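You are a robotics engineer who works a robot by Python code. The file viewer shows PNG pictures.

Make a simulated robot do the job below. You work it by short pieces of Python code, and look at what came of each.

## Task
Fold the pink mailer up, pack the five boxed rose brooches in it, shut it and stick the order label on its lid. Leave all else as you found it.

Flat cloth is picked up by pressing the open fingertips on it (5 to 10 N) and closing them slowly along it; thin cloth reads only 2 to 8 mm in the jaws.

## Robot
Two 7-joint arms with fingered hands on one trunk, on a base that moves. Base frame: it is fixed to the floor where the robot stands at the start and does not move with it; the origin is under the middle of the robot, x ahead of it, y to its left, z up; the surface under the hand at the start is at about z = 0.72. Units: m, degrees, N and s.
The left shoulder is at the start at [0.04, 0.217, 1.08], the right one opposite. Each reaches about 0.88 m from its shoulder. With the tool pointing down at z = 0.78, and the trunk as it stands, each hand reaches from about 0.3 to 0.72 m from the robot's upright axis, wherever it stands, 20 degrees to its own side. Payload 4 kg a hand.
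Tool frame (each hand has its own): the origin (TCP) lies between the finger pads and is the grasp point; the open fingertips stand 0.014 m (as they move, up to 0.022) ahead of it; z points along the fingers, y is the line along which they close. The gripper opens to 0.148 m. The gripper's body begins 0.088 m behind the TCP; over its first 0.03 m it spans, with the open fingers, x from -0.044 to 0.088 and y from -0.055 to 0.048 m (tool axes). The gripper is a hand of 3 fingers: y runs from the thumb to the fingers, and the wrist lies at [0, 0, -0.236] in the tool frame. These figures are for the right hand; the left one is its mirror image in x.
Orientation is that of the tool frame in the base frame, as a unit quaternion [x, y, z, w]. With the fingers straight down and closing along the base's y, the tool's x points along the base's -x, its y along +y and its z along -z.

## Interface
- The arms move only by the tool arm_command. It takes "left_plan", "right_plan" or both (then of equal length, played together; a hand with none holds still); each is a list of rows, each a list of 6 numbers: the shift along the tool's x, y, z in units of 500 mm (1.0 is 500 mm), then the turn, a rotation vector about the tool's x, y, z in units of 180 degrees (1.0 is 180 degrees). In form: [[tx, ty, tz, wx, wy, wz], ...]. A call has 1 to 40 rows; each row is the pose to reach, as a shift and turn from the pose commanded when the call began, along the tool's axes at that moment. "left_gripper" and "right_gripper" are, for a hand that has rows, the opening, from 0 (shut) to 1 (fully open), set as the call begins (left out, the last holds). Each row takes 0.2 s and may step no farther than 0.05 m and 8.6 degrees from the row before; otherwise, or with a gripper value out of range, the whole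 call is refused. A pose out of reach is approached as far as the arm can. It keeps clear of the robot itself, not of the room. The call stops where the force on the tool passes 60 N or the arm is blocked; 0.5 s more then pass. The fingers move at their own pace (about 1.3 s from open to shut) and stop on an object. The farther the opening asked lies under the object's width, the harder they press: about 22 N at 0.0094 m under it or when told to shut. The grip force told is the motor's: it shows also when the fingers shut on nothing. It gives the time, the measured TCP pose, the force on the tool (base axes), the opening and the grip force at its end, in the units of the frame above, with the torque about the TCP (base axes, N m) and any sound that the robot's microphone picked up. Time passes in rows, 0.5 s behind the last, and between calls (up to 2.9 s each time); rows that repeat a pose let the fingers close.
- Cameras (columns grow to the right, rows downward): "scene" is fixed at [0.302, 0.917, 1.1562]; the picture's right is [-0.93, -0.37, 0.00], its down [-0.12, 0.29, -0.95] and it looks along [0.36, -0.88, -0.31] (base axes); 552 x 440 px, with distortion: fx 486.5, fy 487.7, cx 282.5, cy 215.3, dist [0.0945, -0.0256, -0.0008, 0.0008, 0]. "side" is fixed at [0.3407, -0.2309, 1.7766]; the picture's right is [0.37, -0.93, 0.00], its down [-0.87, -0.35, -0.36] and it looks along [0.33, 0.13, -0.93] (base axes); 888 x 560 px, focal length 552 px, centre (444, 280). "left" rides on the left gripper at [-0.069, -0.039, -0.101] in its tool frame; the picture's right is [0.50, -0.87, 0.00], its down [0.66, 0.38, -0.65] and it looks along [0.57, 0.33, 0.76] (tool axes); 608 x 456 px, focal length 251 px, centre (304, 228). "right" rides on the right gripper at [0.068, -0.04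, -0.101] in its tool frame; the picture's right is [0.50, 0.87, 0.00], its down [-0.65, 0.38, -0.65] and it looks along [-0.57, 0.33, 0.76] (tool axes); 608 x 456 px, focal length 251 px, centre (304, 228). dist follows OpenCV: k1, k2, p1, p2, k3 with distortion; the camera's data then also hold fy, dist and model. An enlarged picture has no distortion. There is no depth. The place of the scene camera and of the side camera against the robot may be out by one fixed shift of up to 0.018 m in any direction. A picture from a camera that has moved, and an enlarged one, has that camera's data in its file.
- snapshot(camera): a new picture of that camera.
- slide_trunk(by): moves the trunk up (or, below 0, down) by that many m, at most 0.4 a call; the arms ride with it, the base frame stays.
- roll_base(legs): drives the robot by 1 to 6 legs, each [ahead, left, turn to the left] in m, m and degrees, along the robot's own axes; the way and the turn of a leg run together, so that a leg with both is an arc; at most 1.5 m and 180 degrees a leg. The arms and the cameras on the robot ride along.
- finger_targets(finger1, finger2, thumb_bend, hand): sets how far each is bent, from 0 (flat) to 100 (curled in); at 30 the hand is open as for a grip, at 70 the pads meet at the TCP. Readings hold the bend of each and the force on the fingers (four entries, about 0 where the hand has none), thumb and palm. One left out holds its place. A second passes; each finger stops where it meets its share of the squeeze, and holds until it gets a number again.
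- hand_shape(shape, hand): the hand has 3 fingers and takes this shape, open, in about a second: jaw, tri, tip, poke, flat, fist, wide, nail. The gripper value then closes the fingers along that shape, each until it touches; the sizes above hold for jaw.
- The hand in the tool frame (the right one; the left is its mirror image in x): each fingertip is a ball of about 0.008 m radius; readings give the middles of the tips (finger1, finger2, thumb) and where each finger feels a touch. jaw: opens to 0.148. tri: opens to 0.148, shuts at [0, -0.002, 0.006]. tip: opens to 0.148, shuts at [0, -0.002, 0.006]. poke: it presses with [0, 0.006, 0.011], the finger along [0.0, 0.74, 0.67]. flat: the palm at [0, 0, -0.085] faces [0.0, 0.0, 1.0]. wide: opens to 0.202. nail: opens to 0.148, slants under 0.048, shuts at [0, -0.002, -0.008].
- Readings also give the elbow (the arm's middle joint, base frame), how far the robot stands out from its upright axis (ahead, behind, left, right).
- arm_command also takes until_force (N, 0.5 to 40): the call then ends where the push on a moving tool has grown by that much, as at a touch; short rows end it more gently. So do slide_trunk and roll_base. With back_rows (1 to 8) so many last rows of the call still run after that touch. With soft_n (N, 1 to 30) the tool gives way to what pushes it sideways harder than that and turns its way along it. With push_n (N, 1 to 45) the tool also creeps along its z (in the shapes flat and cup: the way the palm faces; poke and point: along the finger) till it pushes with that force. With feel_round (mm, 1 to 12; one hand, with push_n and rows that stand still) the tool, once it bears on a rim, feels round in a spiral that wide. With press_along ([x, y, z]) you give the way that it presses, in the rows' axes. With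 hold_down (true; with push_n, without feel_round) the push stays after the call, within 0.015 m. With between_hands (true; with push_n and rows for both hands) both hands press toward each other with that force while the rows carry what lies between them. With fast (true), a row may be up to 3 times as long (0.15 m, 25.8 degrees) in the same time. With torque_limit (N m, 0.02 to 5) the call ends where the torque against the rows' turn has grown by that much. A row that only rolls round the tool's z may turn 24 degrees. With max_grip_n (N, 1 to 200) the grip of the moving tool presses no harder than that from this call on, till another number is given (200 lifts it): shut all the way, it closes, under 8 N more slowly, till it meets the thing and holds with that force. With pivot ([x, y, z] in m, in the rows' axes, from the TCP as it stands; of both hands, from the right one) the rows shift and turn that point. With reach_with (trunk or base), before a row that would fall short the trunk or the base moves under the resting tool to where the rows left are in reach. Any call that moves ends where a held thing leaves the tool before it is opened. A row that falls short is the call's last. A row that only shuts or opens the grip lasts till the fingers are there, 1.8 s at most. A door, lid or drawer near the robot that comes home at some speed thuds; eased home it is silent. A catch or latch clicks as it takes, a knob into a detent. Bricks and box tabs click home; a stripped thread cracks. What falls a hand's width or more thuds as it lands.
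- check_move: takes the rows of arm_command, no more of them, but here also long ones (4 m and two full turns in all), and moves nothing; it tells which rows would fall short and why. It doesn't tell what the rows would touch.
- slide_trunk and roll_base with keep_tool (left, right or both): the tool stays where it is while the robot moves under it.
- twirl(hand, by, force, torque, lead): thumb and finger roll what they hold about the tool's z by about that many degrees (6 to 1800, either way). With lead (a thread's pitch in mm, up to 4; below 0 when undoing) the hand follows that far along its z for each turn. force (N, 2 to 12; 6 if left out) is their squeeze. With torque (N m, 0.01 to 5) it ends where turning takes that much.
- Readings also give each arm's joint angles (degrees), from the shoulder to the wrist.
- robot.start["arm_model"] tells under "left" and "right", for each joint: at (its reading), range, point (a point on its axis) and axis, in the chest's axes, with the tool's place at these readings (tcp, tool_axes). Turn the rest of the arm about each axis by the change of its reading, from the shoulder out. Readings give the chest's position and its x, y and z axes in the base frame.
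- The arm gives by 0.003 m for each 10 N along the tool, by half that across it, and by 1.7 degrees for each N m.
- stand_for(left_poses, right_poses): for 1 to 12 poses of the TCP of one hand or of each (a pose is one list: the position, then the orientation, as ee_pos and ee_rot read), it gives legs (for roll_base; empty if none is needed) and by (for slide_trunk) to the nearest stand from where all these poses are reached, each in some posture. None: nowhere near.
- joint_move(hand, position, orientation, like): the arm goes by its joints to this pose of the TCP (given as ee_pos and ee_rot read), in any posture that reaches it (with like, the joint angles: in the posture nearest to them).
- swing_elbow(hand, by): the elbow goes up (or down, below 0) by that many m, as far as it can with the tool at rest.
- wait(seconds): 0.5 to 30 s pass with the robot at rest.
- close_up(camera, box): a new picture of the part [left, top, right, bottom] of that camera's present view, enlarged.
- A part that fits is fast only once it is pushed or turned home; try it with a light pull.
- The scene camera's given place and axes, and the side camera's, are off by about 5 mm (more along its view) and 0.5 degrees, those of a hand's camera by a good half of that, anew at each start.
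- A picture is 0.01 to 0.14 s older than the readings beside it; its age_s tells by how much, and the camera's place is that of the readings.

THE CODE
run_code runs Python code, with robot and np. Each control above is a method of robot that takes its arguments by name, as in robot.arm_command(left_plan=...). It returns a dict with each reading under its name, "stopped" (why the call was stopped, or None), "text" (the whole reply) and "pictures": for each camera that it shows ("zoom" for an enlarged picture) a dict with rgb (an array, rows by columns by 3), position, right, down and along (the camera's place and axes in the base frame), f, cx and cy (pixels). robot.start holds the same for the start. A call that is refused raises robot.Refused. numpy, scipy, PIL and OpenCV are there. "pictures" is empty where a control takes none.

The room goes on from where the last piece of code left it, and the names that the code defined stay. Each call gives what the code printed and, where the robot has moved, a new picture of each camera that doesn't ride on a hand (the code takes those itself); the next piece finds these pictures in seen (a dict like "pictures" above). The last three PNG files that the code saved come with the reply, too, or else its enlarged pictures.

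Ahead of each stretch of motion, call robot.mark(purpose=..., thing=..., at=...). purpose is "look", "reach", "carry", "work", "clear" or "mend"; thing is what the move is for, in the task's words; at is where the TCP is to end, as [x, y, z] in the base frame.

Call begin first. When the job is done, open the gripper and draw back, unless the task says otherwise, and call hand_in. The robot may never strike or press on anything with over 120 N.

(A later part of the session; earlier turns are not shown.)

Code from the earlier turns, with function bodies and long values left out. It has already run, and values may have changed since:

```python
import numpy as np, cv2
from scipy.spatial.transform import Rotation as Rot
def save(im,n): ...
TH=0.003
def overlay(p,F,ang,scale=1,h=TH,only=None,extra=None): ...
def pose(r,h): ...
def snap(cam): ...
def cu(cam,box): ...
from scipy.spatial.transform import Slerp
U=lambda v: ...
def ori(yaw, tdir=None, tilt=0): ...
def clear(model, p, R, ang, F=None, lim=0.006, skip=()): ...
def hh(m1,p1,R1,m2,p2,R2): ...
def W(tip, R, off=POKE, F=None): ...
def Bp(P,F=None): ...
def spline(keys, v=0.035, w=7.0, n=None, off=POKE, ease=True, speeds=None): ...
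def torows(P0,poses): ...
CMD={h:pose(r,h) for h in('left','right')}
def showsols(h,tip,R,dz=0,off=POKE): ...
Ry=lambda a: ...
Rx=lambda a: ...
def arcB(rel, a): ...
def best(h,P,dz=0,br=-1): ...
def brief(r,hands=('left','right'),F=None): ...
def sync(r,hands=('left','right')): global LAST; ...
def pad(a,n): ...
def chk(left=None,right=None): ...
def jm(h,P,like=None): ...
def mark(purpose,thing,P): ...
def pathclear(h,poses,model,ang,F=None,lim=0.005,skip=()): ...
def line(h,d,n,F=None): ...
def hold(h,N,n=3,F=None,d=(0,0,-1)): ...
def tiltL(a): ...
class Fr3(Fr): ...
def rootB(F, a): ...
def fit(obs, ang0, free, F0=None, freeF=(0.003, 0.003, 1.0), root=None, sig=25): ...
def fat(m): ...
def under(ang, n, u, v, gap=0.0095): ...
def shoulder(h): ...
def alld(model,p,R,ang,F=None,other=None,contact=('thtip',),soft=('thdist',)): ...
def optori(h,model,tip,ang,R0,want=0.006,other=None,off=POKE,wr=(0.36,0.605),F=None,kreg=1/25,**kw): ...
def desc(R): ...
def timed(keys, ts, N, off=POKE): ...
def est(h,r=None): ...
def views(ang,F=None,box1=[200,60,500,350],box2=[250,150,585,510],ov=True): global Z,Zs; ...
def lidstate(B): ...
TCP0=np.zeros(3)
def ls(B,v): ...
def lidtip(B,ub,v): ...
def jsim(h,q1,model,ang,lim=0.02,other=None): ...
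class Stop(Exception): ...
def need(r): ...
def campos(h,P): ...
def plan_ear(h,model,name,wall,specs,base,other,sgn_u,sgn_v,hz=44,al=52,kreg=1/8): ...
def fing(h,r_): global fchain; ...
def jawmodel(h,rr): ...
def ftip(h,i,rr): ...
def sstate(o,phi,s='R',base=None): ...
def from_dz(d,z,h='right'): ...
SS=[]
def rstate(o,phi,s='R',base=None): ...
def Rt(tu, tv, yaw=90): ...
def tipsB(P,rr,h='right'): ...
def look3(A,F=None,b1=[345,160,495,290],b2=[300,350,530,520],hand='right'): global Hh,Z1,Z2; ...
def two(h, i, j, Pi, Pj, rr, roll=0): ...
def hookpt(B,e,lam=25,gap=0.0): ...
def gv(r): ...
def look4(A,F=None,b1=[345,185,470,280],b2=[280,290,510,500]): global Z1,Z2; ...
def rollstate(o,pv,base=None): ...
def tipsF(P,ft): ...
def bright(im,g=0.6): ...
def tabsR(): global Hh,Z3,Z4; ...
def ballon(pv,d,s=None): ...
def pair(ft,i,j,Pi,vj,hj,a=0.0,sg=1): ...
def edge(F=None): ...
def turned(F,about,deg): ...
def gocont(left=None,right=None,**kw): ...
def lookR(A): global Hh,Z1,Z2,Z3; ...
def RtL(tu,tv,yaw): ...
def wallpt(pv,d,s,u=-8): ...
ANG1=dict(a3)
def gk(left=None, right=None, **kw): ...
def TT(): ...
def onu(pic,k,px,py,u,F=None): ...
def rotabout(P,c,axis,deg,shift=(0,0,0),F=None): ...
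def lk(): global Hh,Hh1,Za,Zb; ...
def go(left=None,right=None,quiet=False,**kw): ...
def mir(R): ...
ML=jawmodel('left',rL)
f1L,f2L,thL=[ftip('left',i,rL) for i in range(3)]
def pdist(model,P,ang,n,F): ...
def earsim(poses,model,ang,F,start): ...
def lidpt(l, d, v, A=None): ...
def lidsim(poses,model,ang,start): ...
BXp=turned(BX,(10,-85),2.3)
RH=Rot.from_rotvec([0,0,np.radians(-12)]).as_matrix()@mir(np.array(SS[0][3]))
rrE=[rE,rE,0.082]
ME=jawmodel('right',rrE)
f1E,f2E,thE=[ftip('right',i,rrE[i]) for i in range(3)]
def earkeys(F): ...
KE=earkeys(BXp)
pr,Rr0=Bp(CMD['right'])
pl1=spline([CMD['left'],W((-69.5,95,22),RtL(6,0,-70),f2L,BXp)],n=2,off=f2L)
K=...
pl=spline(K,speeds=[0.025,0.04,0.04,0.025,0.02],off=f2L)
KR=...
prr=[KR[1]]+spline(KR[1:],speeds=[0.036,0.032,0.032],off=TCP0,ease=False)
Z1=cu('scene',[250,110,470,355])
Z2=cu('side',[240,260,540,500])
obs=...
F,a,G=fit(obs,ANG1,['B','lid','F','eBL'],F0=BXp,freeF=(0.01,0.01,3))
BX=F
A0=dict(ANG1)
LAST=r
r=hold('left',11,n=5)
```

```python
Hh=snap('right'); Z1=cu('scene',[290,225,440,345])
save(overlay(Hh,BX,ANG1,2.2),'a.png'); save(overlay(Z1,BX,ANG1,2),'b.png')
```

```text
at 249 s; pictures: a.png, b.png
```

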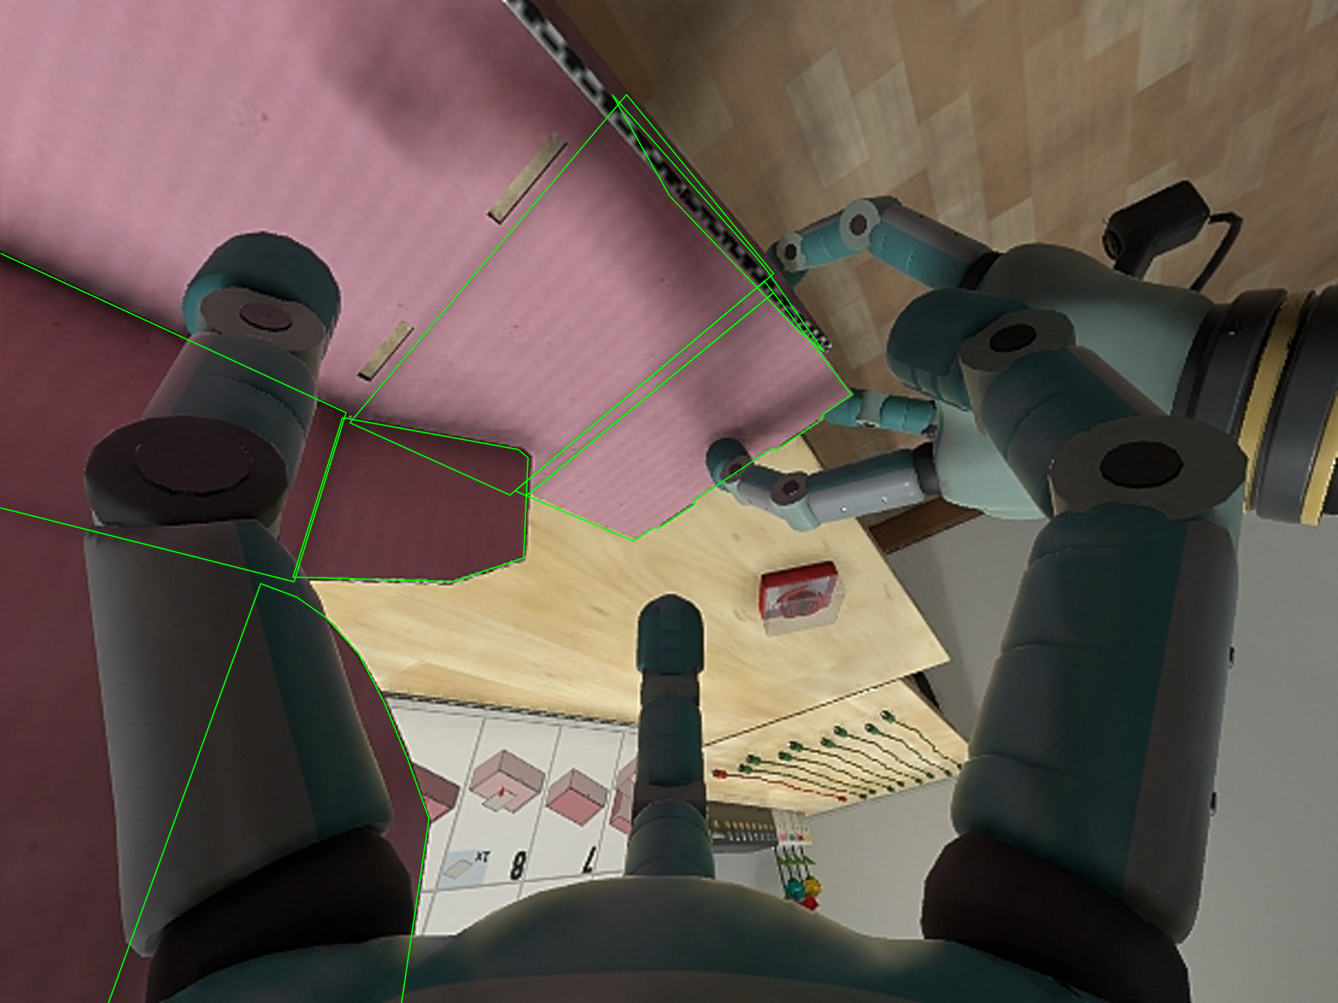

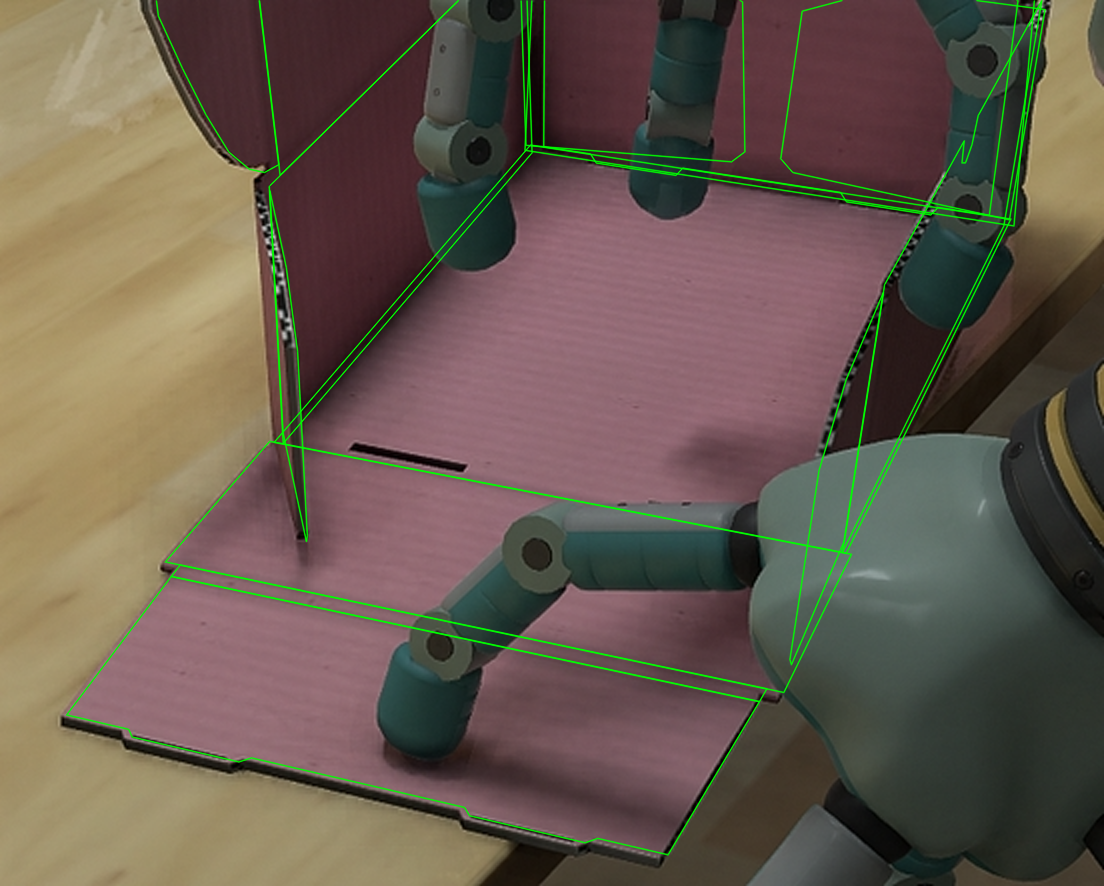

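```python
KE=earkeys(BX); KE[0]=CMD['right']; pe=spline(KE,v=0.016,off=f2E); print(len(pe),chk(right=pe), min(hh(ML,*pose(LAST,'left'),ME,*P)[0] for P in pe))
mark('work','pink mailer left ears',pe[-1]); r=gk(right=pe); TT()
Hh=snap('right'); Z1=cu('scene',[290,195,440,345])
A=dict(ANG1); A.update(eFL=112,eBL=112)
save(overlay(Hh,BX,A,2.2),'a.png'); save(overlay(Z1,BX,A,2.4),'b.png')
```

```text
14 every row is in reach
right fingertips at the last pose, as now bent (base frame): [[0.428, 0.051, 0.769], [0.532, 0.044, 0.769], [0.473, -0.061, 0.737]] 39
t 252.0 stopped: None chest z 1.2272
  left thumb [-51.4 309.2 -26.2] tcp [-46.4 265.  -14.3] F [ 0.7  1.2 12.3] ff [0.0, 12.2, 0.0, 0.1, 0.0, 0.0] q [56, 38, -123, 110, 14, -83, 65] w 0.0744 err 4.0 0.7
  right thumb [-0.1 12.7 20.2] tcp [ 0.5 89.9 49.4] F [0.3 4.6 4.4] ff [3.2, 2.2, 0.0, 0.0, 0.0, 0.0] q [72, 16, -106, 86, 93, -61, 4] w 0.1126 err 1.8 0.6
  > right joints allow a turn about the tool's z of: [170.0, -170.0]
  + left_still pressing with 11
  + left_touch [None, [0.037, 0.0272, 0.0154], None]
  + right_touch [[0.0615, 0.031, -0.0172], [-0.0613, 0.026, -0.0194], None]
left [[-64.2, 233.0, -41.7], [-10.1, 252.6, 11.5], [-51.4, 309.2, -26.2]] [50.0, 50.0, 50.0]
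right [[-52.4, 124.3, 54.6], [51.9, 118.8, 51.3], [-0.1, 12.7, 20.2]] [40.0, 43.0, 31.0]
at 252 s; pictures: scene, side, a.png, b.png
```

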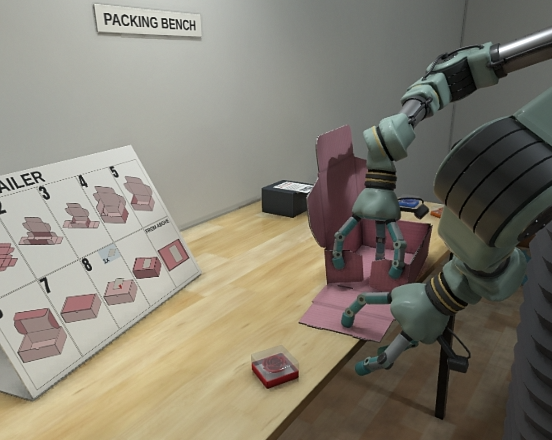

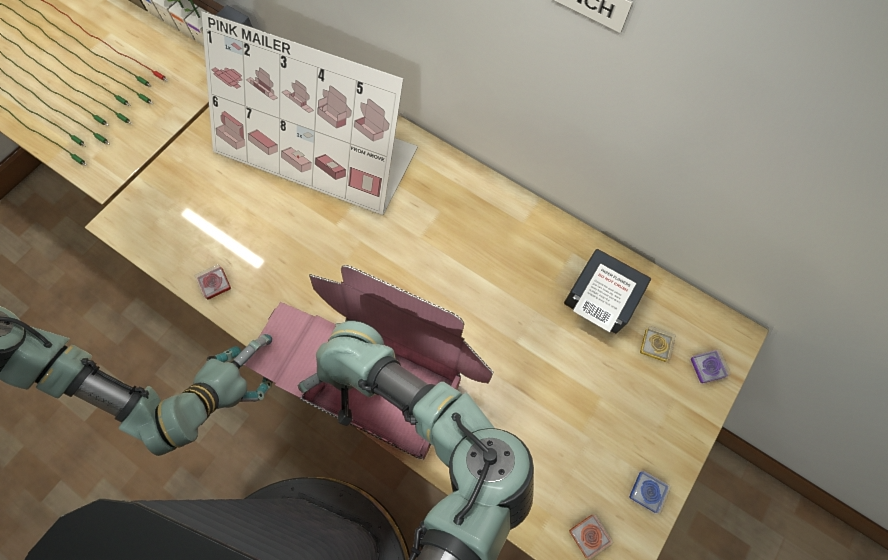

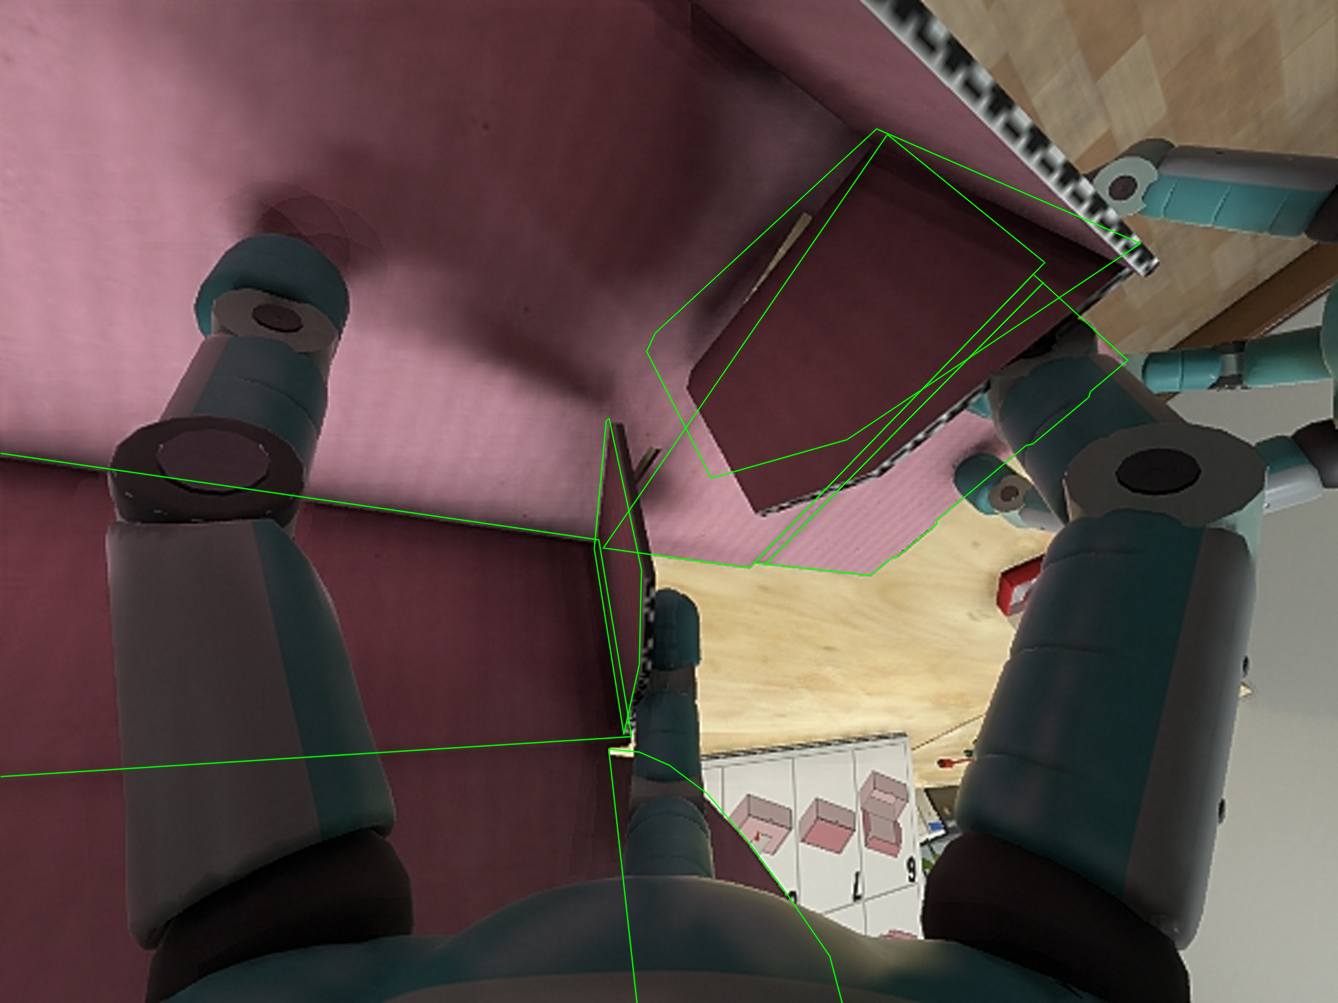

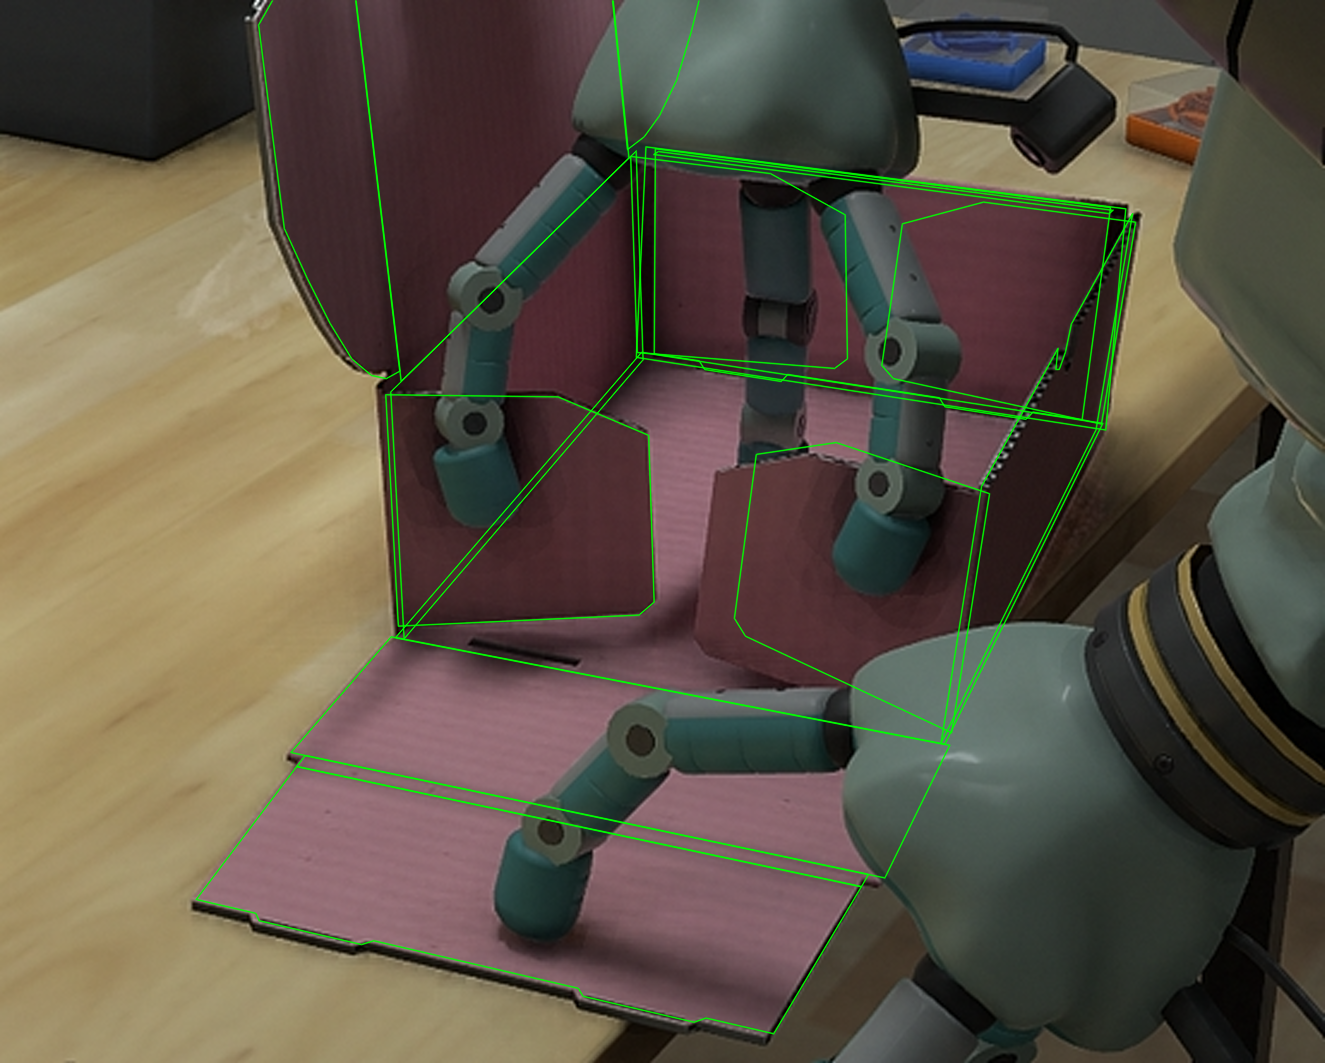

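```python
ANG1.update(eFL=105,eBL=111); A0=dict(ANG1)
Pt=W((52,120.5,52),Rt(0,21.3,92.5),f2E); pr=spline([CMD['right'],Pt],n=3,off=f2E); print(tipsB(Pt,rrE))
mark('work','pink mailer',Pt); r=gk(right=pr,quiet=True); r=hold('right',13,n=4); TT()
def lstate(o,phi=0,s=None,base=None):
    a=dict(base or ANG1); a['oL']=o; a['sL']=phi*0.45 if s is None else s; a['iL']=phi-a['sL']; return a
def Rz(d): return Rot.from_euler('z',d,degrees=True).as_matrix()
for x in SS: print(x[0],x[1],desc(mir(np.array(x[3]))))
```

```text
[[-52, 116, 50], [52, 120, 52], [5, 14, 11]]
Traceback (most recent call last):
  File "code178", line 3, in <module>
    mark('work','pink mailer',Pt); r=gk(right=pr,quiet=True); r=hold('right',13,n=4); TT()
                                     ~~^^^^^^^^^^^^^^^^^^^^^
  File "code142", line 3, in gk
    r=gocont(left,right,**kw)
  File "code120", line 5, in gocont
    r=go(left,right,quiet=True,**kw)
TypeError: go() got multiple values for keyword argument 'quiet'
at 252 s; pictures: none, as the robot has not moved
```

```python
r=gk(right=pr); r=hold('right',13,n=4); TT()
def lstate(o,phi=0,s=None,base=None):
    a=dict(base or ANG1); a['oL']=o; a['sL']=phi*0.45 if s is None else s; a['iL']=phi-a['sL']; return a
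def Rz(d): return Rot.from_euler('z',d,degrees=True).as_matrix()
for x in SS: print(x[0],x[1],desc(mir(np.array(x[3]))))
Z1=cu('scene',[290,195,440,345]); Hh=snap('right')
save(overlay(Z1,BX,ANG1,2.4),'b.png'); save(overlay(Hh,BX,ANG1,2),'a.png')
```

```text
t 253.0 stopped: None chest z 1.2271
  left thumb [-50.8 309.  -25.9] tcp [-45.9 264.8 -13.9] F [ 2.3  0.2 12.5] ff [0.0, 11.8, 0.0, 0.0, 0.0, 0.0] q [56, 38, -123, 110, 14, -83, 64] w 0.0743 err 4.7 0.5
  right thumb [ 5.4 12.4 12.3] tcp [ 2.3 87.1 47.2] F [0.  4.5 4.8] ff [2.8, 2.2, 0.0, 0.0, 0.0, 0.1] q [70, 19, -104, 86, 92, -57, -3] w 0.1126 err 2.0 0.5
  > right joints allow a turn about the tool's z of: [200.0, -160.0]
  + left_still pressing with 11
  + left_touch [None, [0.0381, 0.0268, 0.0149], None]
  + right_touch [[0.0643, 0.0307, -0.0195], [-0.0608, 0.026, -0.0196], None]
t 254.3 stopped: None chest z 1.2259
  left thumb [-50.8 308.9 -25.8] tcp [-45.8 264.6 -13.9] F [ 3.2 -0.7 11.7] ff [0.0, 11.1, 0.0, 0.0, 0.0, 0.0] q [57, 38, -123, 110, 14, -82, 64] w 0.0745 err 4.8 0.4
  right thumb [ 4.2 13.9 10.6] tcp [ 1.2 88.  45.2] F [-0.3  5.3 14.5] ff [2.2, 2.2, 0.0, 0.0, 11.6, 0.0] q [70, 18, -104, 85, 93, -58, -4] w 0.1117 err 0.0 0.0
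  > right joints allow a turn about the tool's z of: [180.0, -160.0]
  + left_mean force [1.81, -0.05, 11.51]
  + left_still pressing with 11
  + left_touch [None, [0.0372, 0.0275, 0.0148], None]
  + right_mean force [0.41, 4.29, 9.77]
  + right_still pressing with 13
  + right_touch [[0.064, 0.0311, -0.0203], [-0.064, 0.0302, -0.0202], [0.0028, -0.0892, 0.0117]]
left [[-63.9, 232.7, -41.2], [-9.5, 252.1, 11.7], [-50.8, 308.9, -25.8]] [50.0, 50.0, 50.0]
right [[-51.9, 119.9, 51.3], [55.2, 123.6, 53.4], [4.2, 13.9, 10.6]] [41.0, 40.0, 31.0]
0 0 [-63, 14, 43]
15 4 [-68, -2, 43]
32 4 [-72, -24, 46]
50 4 [-73, -44, 50]
66 4 [-76, -62, 47]
80 4 [-83, -80, 43]
93 8 [-90, -90, 38]
at 255 s; pictures: scene, side, b.png, a.png
```

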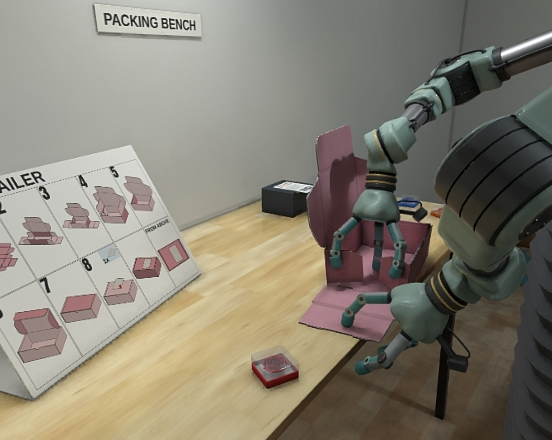

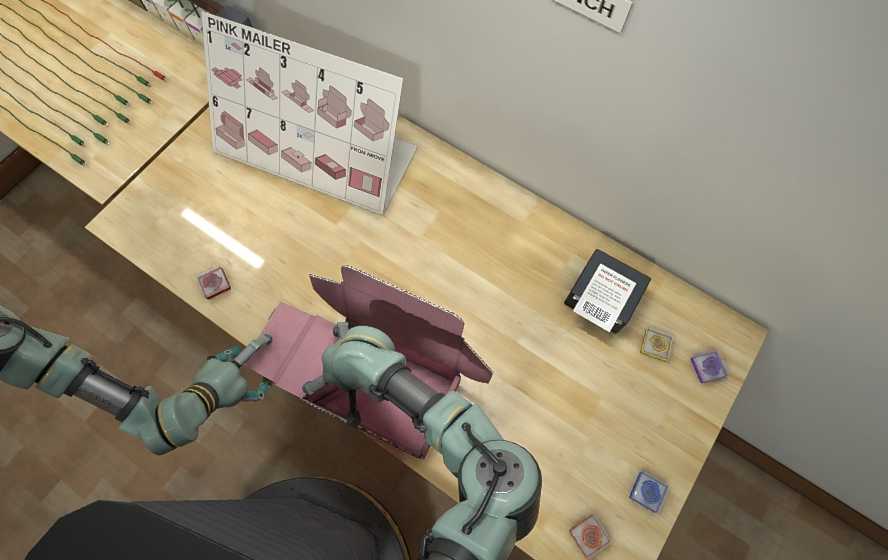

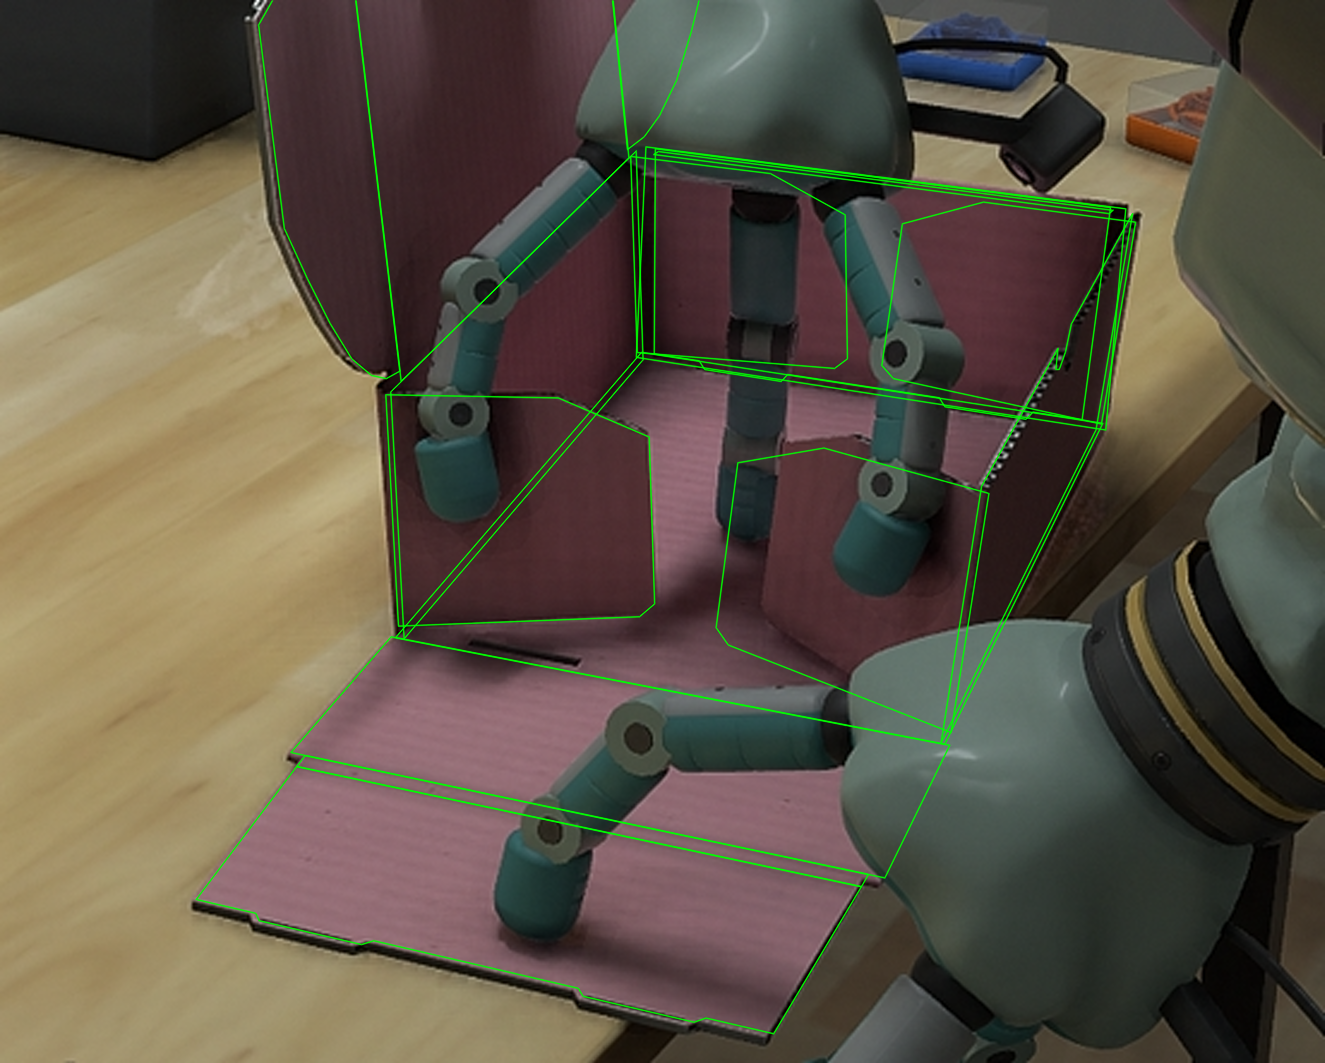

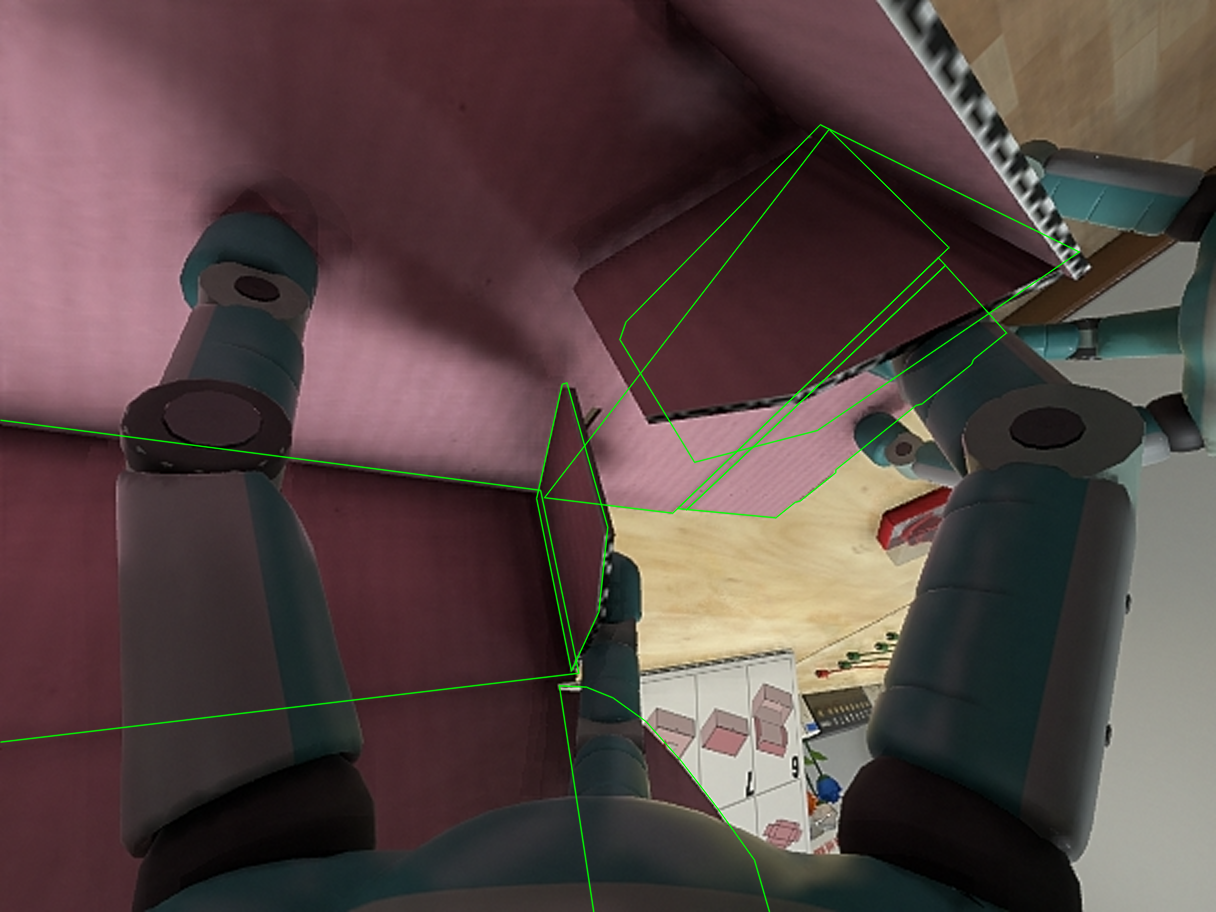

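```python
ANG1.update(eFL=121,eBL=111); A0=dict(ANG1)
PRn=pose(LAST,'right')
def wallsim(poses,model,start,o0=0,phi=5,other=None,F=None):
    F=F or BX; o=o0; prev=start
    for P in poses:
        for t in np.linspace(0,1,7)[1:]:
            Q=(prev[0]*(1-t)+P[0]*t,Slerp([0,1],Rot.from_matrix([prev[1],P[1]]))(t).as_matrix())
            for it in range(200):
                d,nm,q=pdist(model,Q,lstate(o,phi*min(1,o/15)),'iL',F)
                if d>=0 or (q[2]>TH/2 and nm.startswith('f2')): break
                o+=0.25
        prev=P; a=lstate(o,phi*min(1,o/15))
        print([(1000*F.l(P[0]+P[1]@f)).round().astype(int).tolist() for f in (f1L,f2L,thL)],'o',o,nm,(q*1000).round(),{k:v for k,v in clear(model,*Bp(P,F),a,F,0.007).items() if not k.startswith('iL:f1')},hh(model,*P,*other)[0] if other else '')
CMD['left']=est('left')
def Lk(o,u,vb,R,phi=5,gap=0.0095): return W(under(lstate(o,phi),'iL',u,vb,gap),R,f1L)
KS=[CMD['left'],W((-61,247,-30),RH,f1L),W((-57,256,-13),RH,f1L),
    Lk(15,-55,257,ori(-76,-8,45),gap=0.013),Lk(32,-53,255,ori(-77,-28,47),gap=0.012),Lk(50,-49,253,ori(-78,-48,48),gap=0.011),Lk(68,-44,251,ori(-83,-68,43),gap=0.010)]
pl=spline(KS,speeds=[0.012,0.014,0.022,0.026,0.026,0.026],off=f1L)
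wallsim(pl,ML,KS[0],other=(ME,*PRn)); print(chk(left=pl))
```

```text
[[-64, 236, -41], [-9, 256, 11], [-50, 311, -26]] o 0 f2tip [ -9. 256.  11.] {'iL:f2dist': 3.4, 'iL:f2tip': -1.2, 'table:f2dist': 6.4, 'table:f2tip': 1.8} 104
[[-62, 242, -35], [-8, 262, 17], [-48, 318, -20]] o 0 f2tip [ -8. 262.  17.] {'iL:f2tip': 4.1} 109
[[-60, 250, -26], [-5, 269, 25], [-46, 325, -10]] o 0 f1mid [-77. 246. -14.] {'table:thtip': 6.5} 116
[[-57, 256, -15], [-2, 275, 37], [-43, 331, 1]] o 2.25 f1mid [-74. 251.  -8.] {'table:f1tip': 6.7, 'table:thtip': 4.7} 120
[[-56, 256, 4], [-1, 276, 56], [-40, 331, 16]] o 9.5 f1mid [-73. 253.  -9.] {'table:f1tip': 6.0} 119
[[-55, 256, 26], [0, 277, 77], [-37, 331, 34]] o 17.5 f1mid [-72. 258.  -9.] {} 120
[[-54, 252, 44], [2, 276, 92], [-33, 327, 44]] o 24.5 f1mid [-71. 262.  -9.] {} 117
[[-53, 244, 60], [5, 269, 104], [-28, 317, 52]] o 31.5 f1mid [-78. 266.  -6.] {} 109
[[-52, 234, 75], [9, 261, 115], [-24, 305, 60]] o 38.5 f1mid [-75. 269.  -8.] {} 102
[[-51, 223, 89], [15, 249, 123], [-19, 290, 66]] o 45.25 f1mid [-72. 272.  -8.] {} 95
[[-49, 209, 101], [20, 234, 129], [-16, 273, 72]] o 51.5 f1mid [-69. 274.  -9.] {} 86
[[-47, 194, 112], [26, 215, 133], [-12, 256, 78]] o 58.75 f1tip [-47. 252. -10.] {} 75
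[[-45, 182, 118], [30, 198, 135], [-9, 241, 82]] o 65.0 f1tip [-45. 251. -10.] {} 64
[[-44, 176, 121], [31, 190, 135], [-8, 234, 84]] o 68.0 f1tip [-44. 251. -10.] {} 59
every row is in reach
left fingertips at the last pose, as now bent (base frame): [[0.439, 0.107, 0.836], [0.515, 0.116, 0.848], [0.478, 0.163, 0.797]]
at 255 s; pictures: scene, side
```

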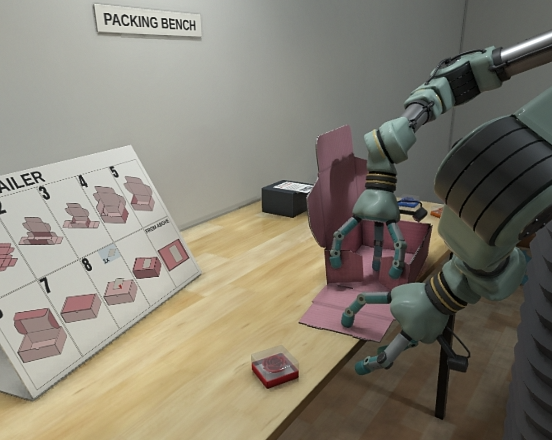

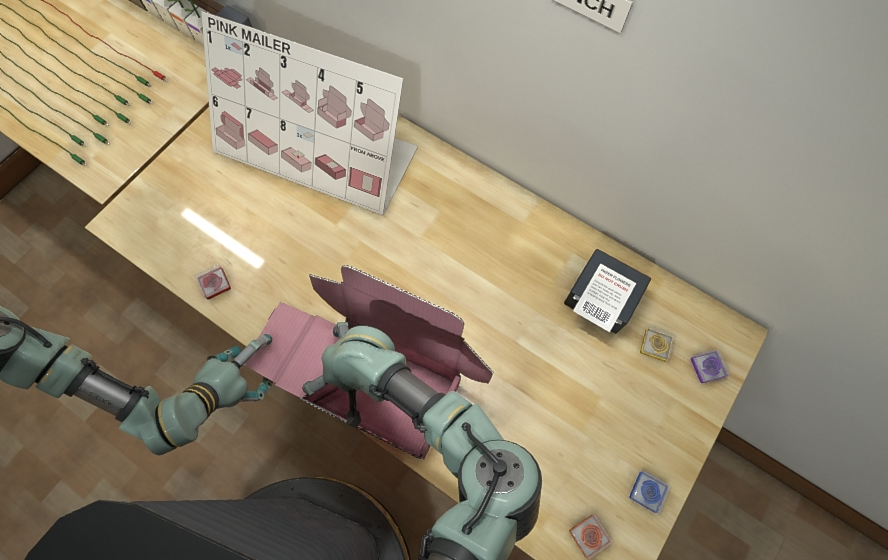

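```python
KS=[CMD['left'],W((-63,247,-30),RH,f1L),W((-60,256,-13),Rz(2)@RH,f1L),
    Lk(15,-56,257,ori(-75,-8,45),gap=0.013),Lk(32,-53,255,ori(-77,-28,47),gap=0.012),Lk(50,-49,253,ori(-78,-48,48),gap=0.011),Lk(68,-44,251,ori(-83,-68,43),gap=0.010)]
pl=spline(KS,speeds=[0.012,0.014,0.022,0.026,0.026,0.026],off=f1L)
mark('work','pink mailer left wall',pl[-1]); r=gk(left=pl); TT()
Z1=cu('scene',[290,185,450,335]); Z2=cu('side',[220,260,520,500]); Hh=snap('right'); A=lstate(68,5)
save(overlay(Z1,BX,A,2.2),'a.png'); save(overlay(Z2,BX,A,1.5),'b.png'); save(overlay(Hh,BX,A,2),'c.png')
```

```text
t 258.7 stopped: None chest z 1.2295
  left thumb [-10.2 234.   78.3] tcp [ -9.9 203.5 112.8] F [0.4 1.1 0.4] ff [1.0, 0.0, 0.1, 0.1, 0.1, 0.0] q [93, 40, -142, 104, 12, 4, 46] w 0.0743 err 5.0 1.2
  right thumb [ 6.4 10.8 12.3] tcp [ 2.8 86.4 46.3] F [-0.4  1.9 12.9] ff [2.1, 1.8, 0.1, 0.0, 10.2, 0.0] q [69, 18, -104, 85, 92, -57, -4] w 0.1116 err 2.5 0.2
  > left joints allow a turn about the tool's z of: [300.0, -170.0]
  + left_touch [[-0.0432, 0.0307, 0.0103], None, None]
  + right_still pressing with 13
  + right_touch [[0.0648, 0.0303, -0.0204], [-0.0644, 0.0281, -0.0206], [0.0026, -0.0899, 0.0111]]
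left [[-46.8, 174.9, 117.3], [30.0, 189.8, 128.7], [-10.2, 234.0, 78.3]] [50.0, 50.0, 50.0]
right [[-50.9, 117.0, 52.5], [56.3, 120.6, 53.4], [6.4, 10.8, 12.3]] [41.0, 40.0, 30.0]
at 259 s; pictures: scene, side, a.png, b.png, c.png
```

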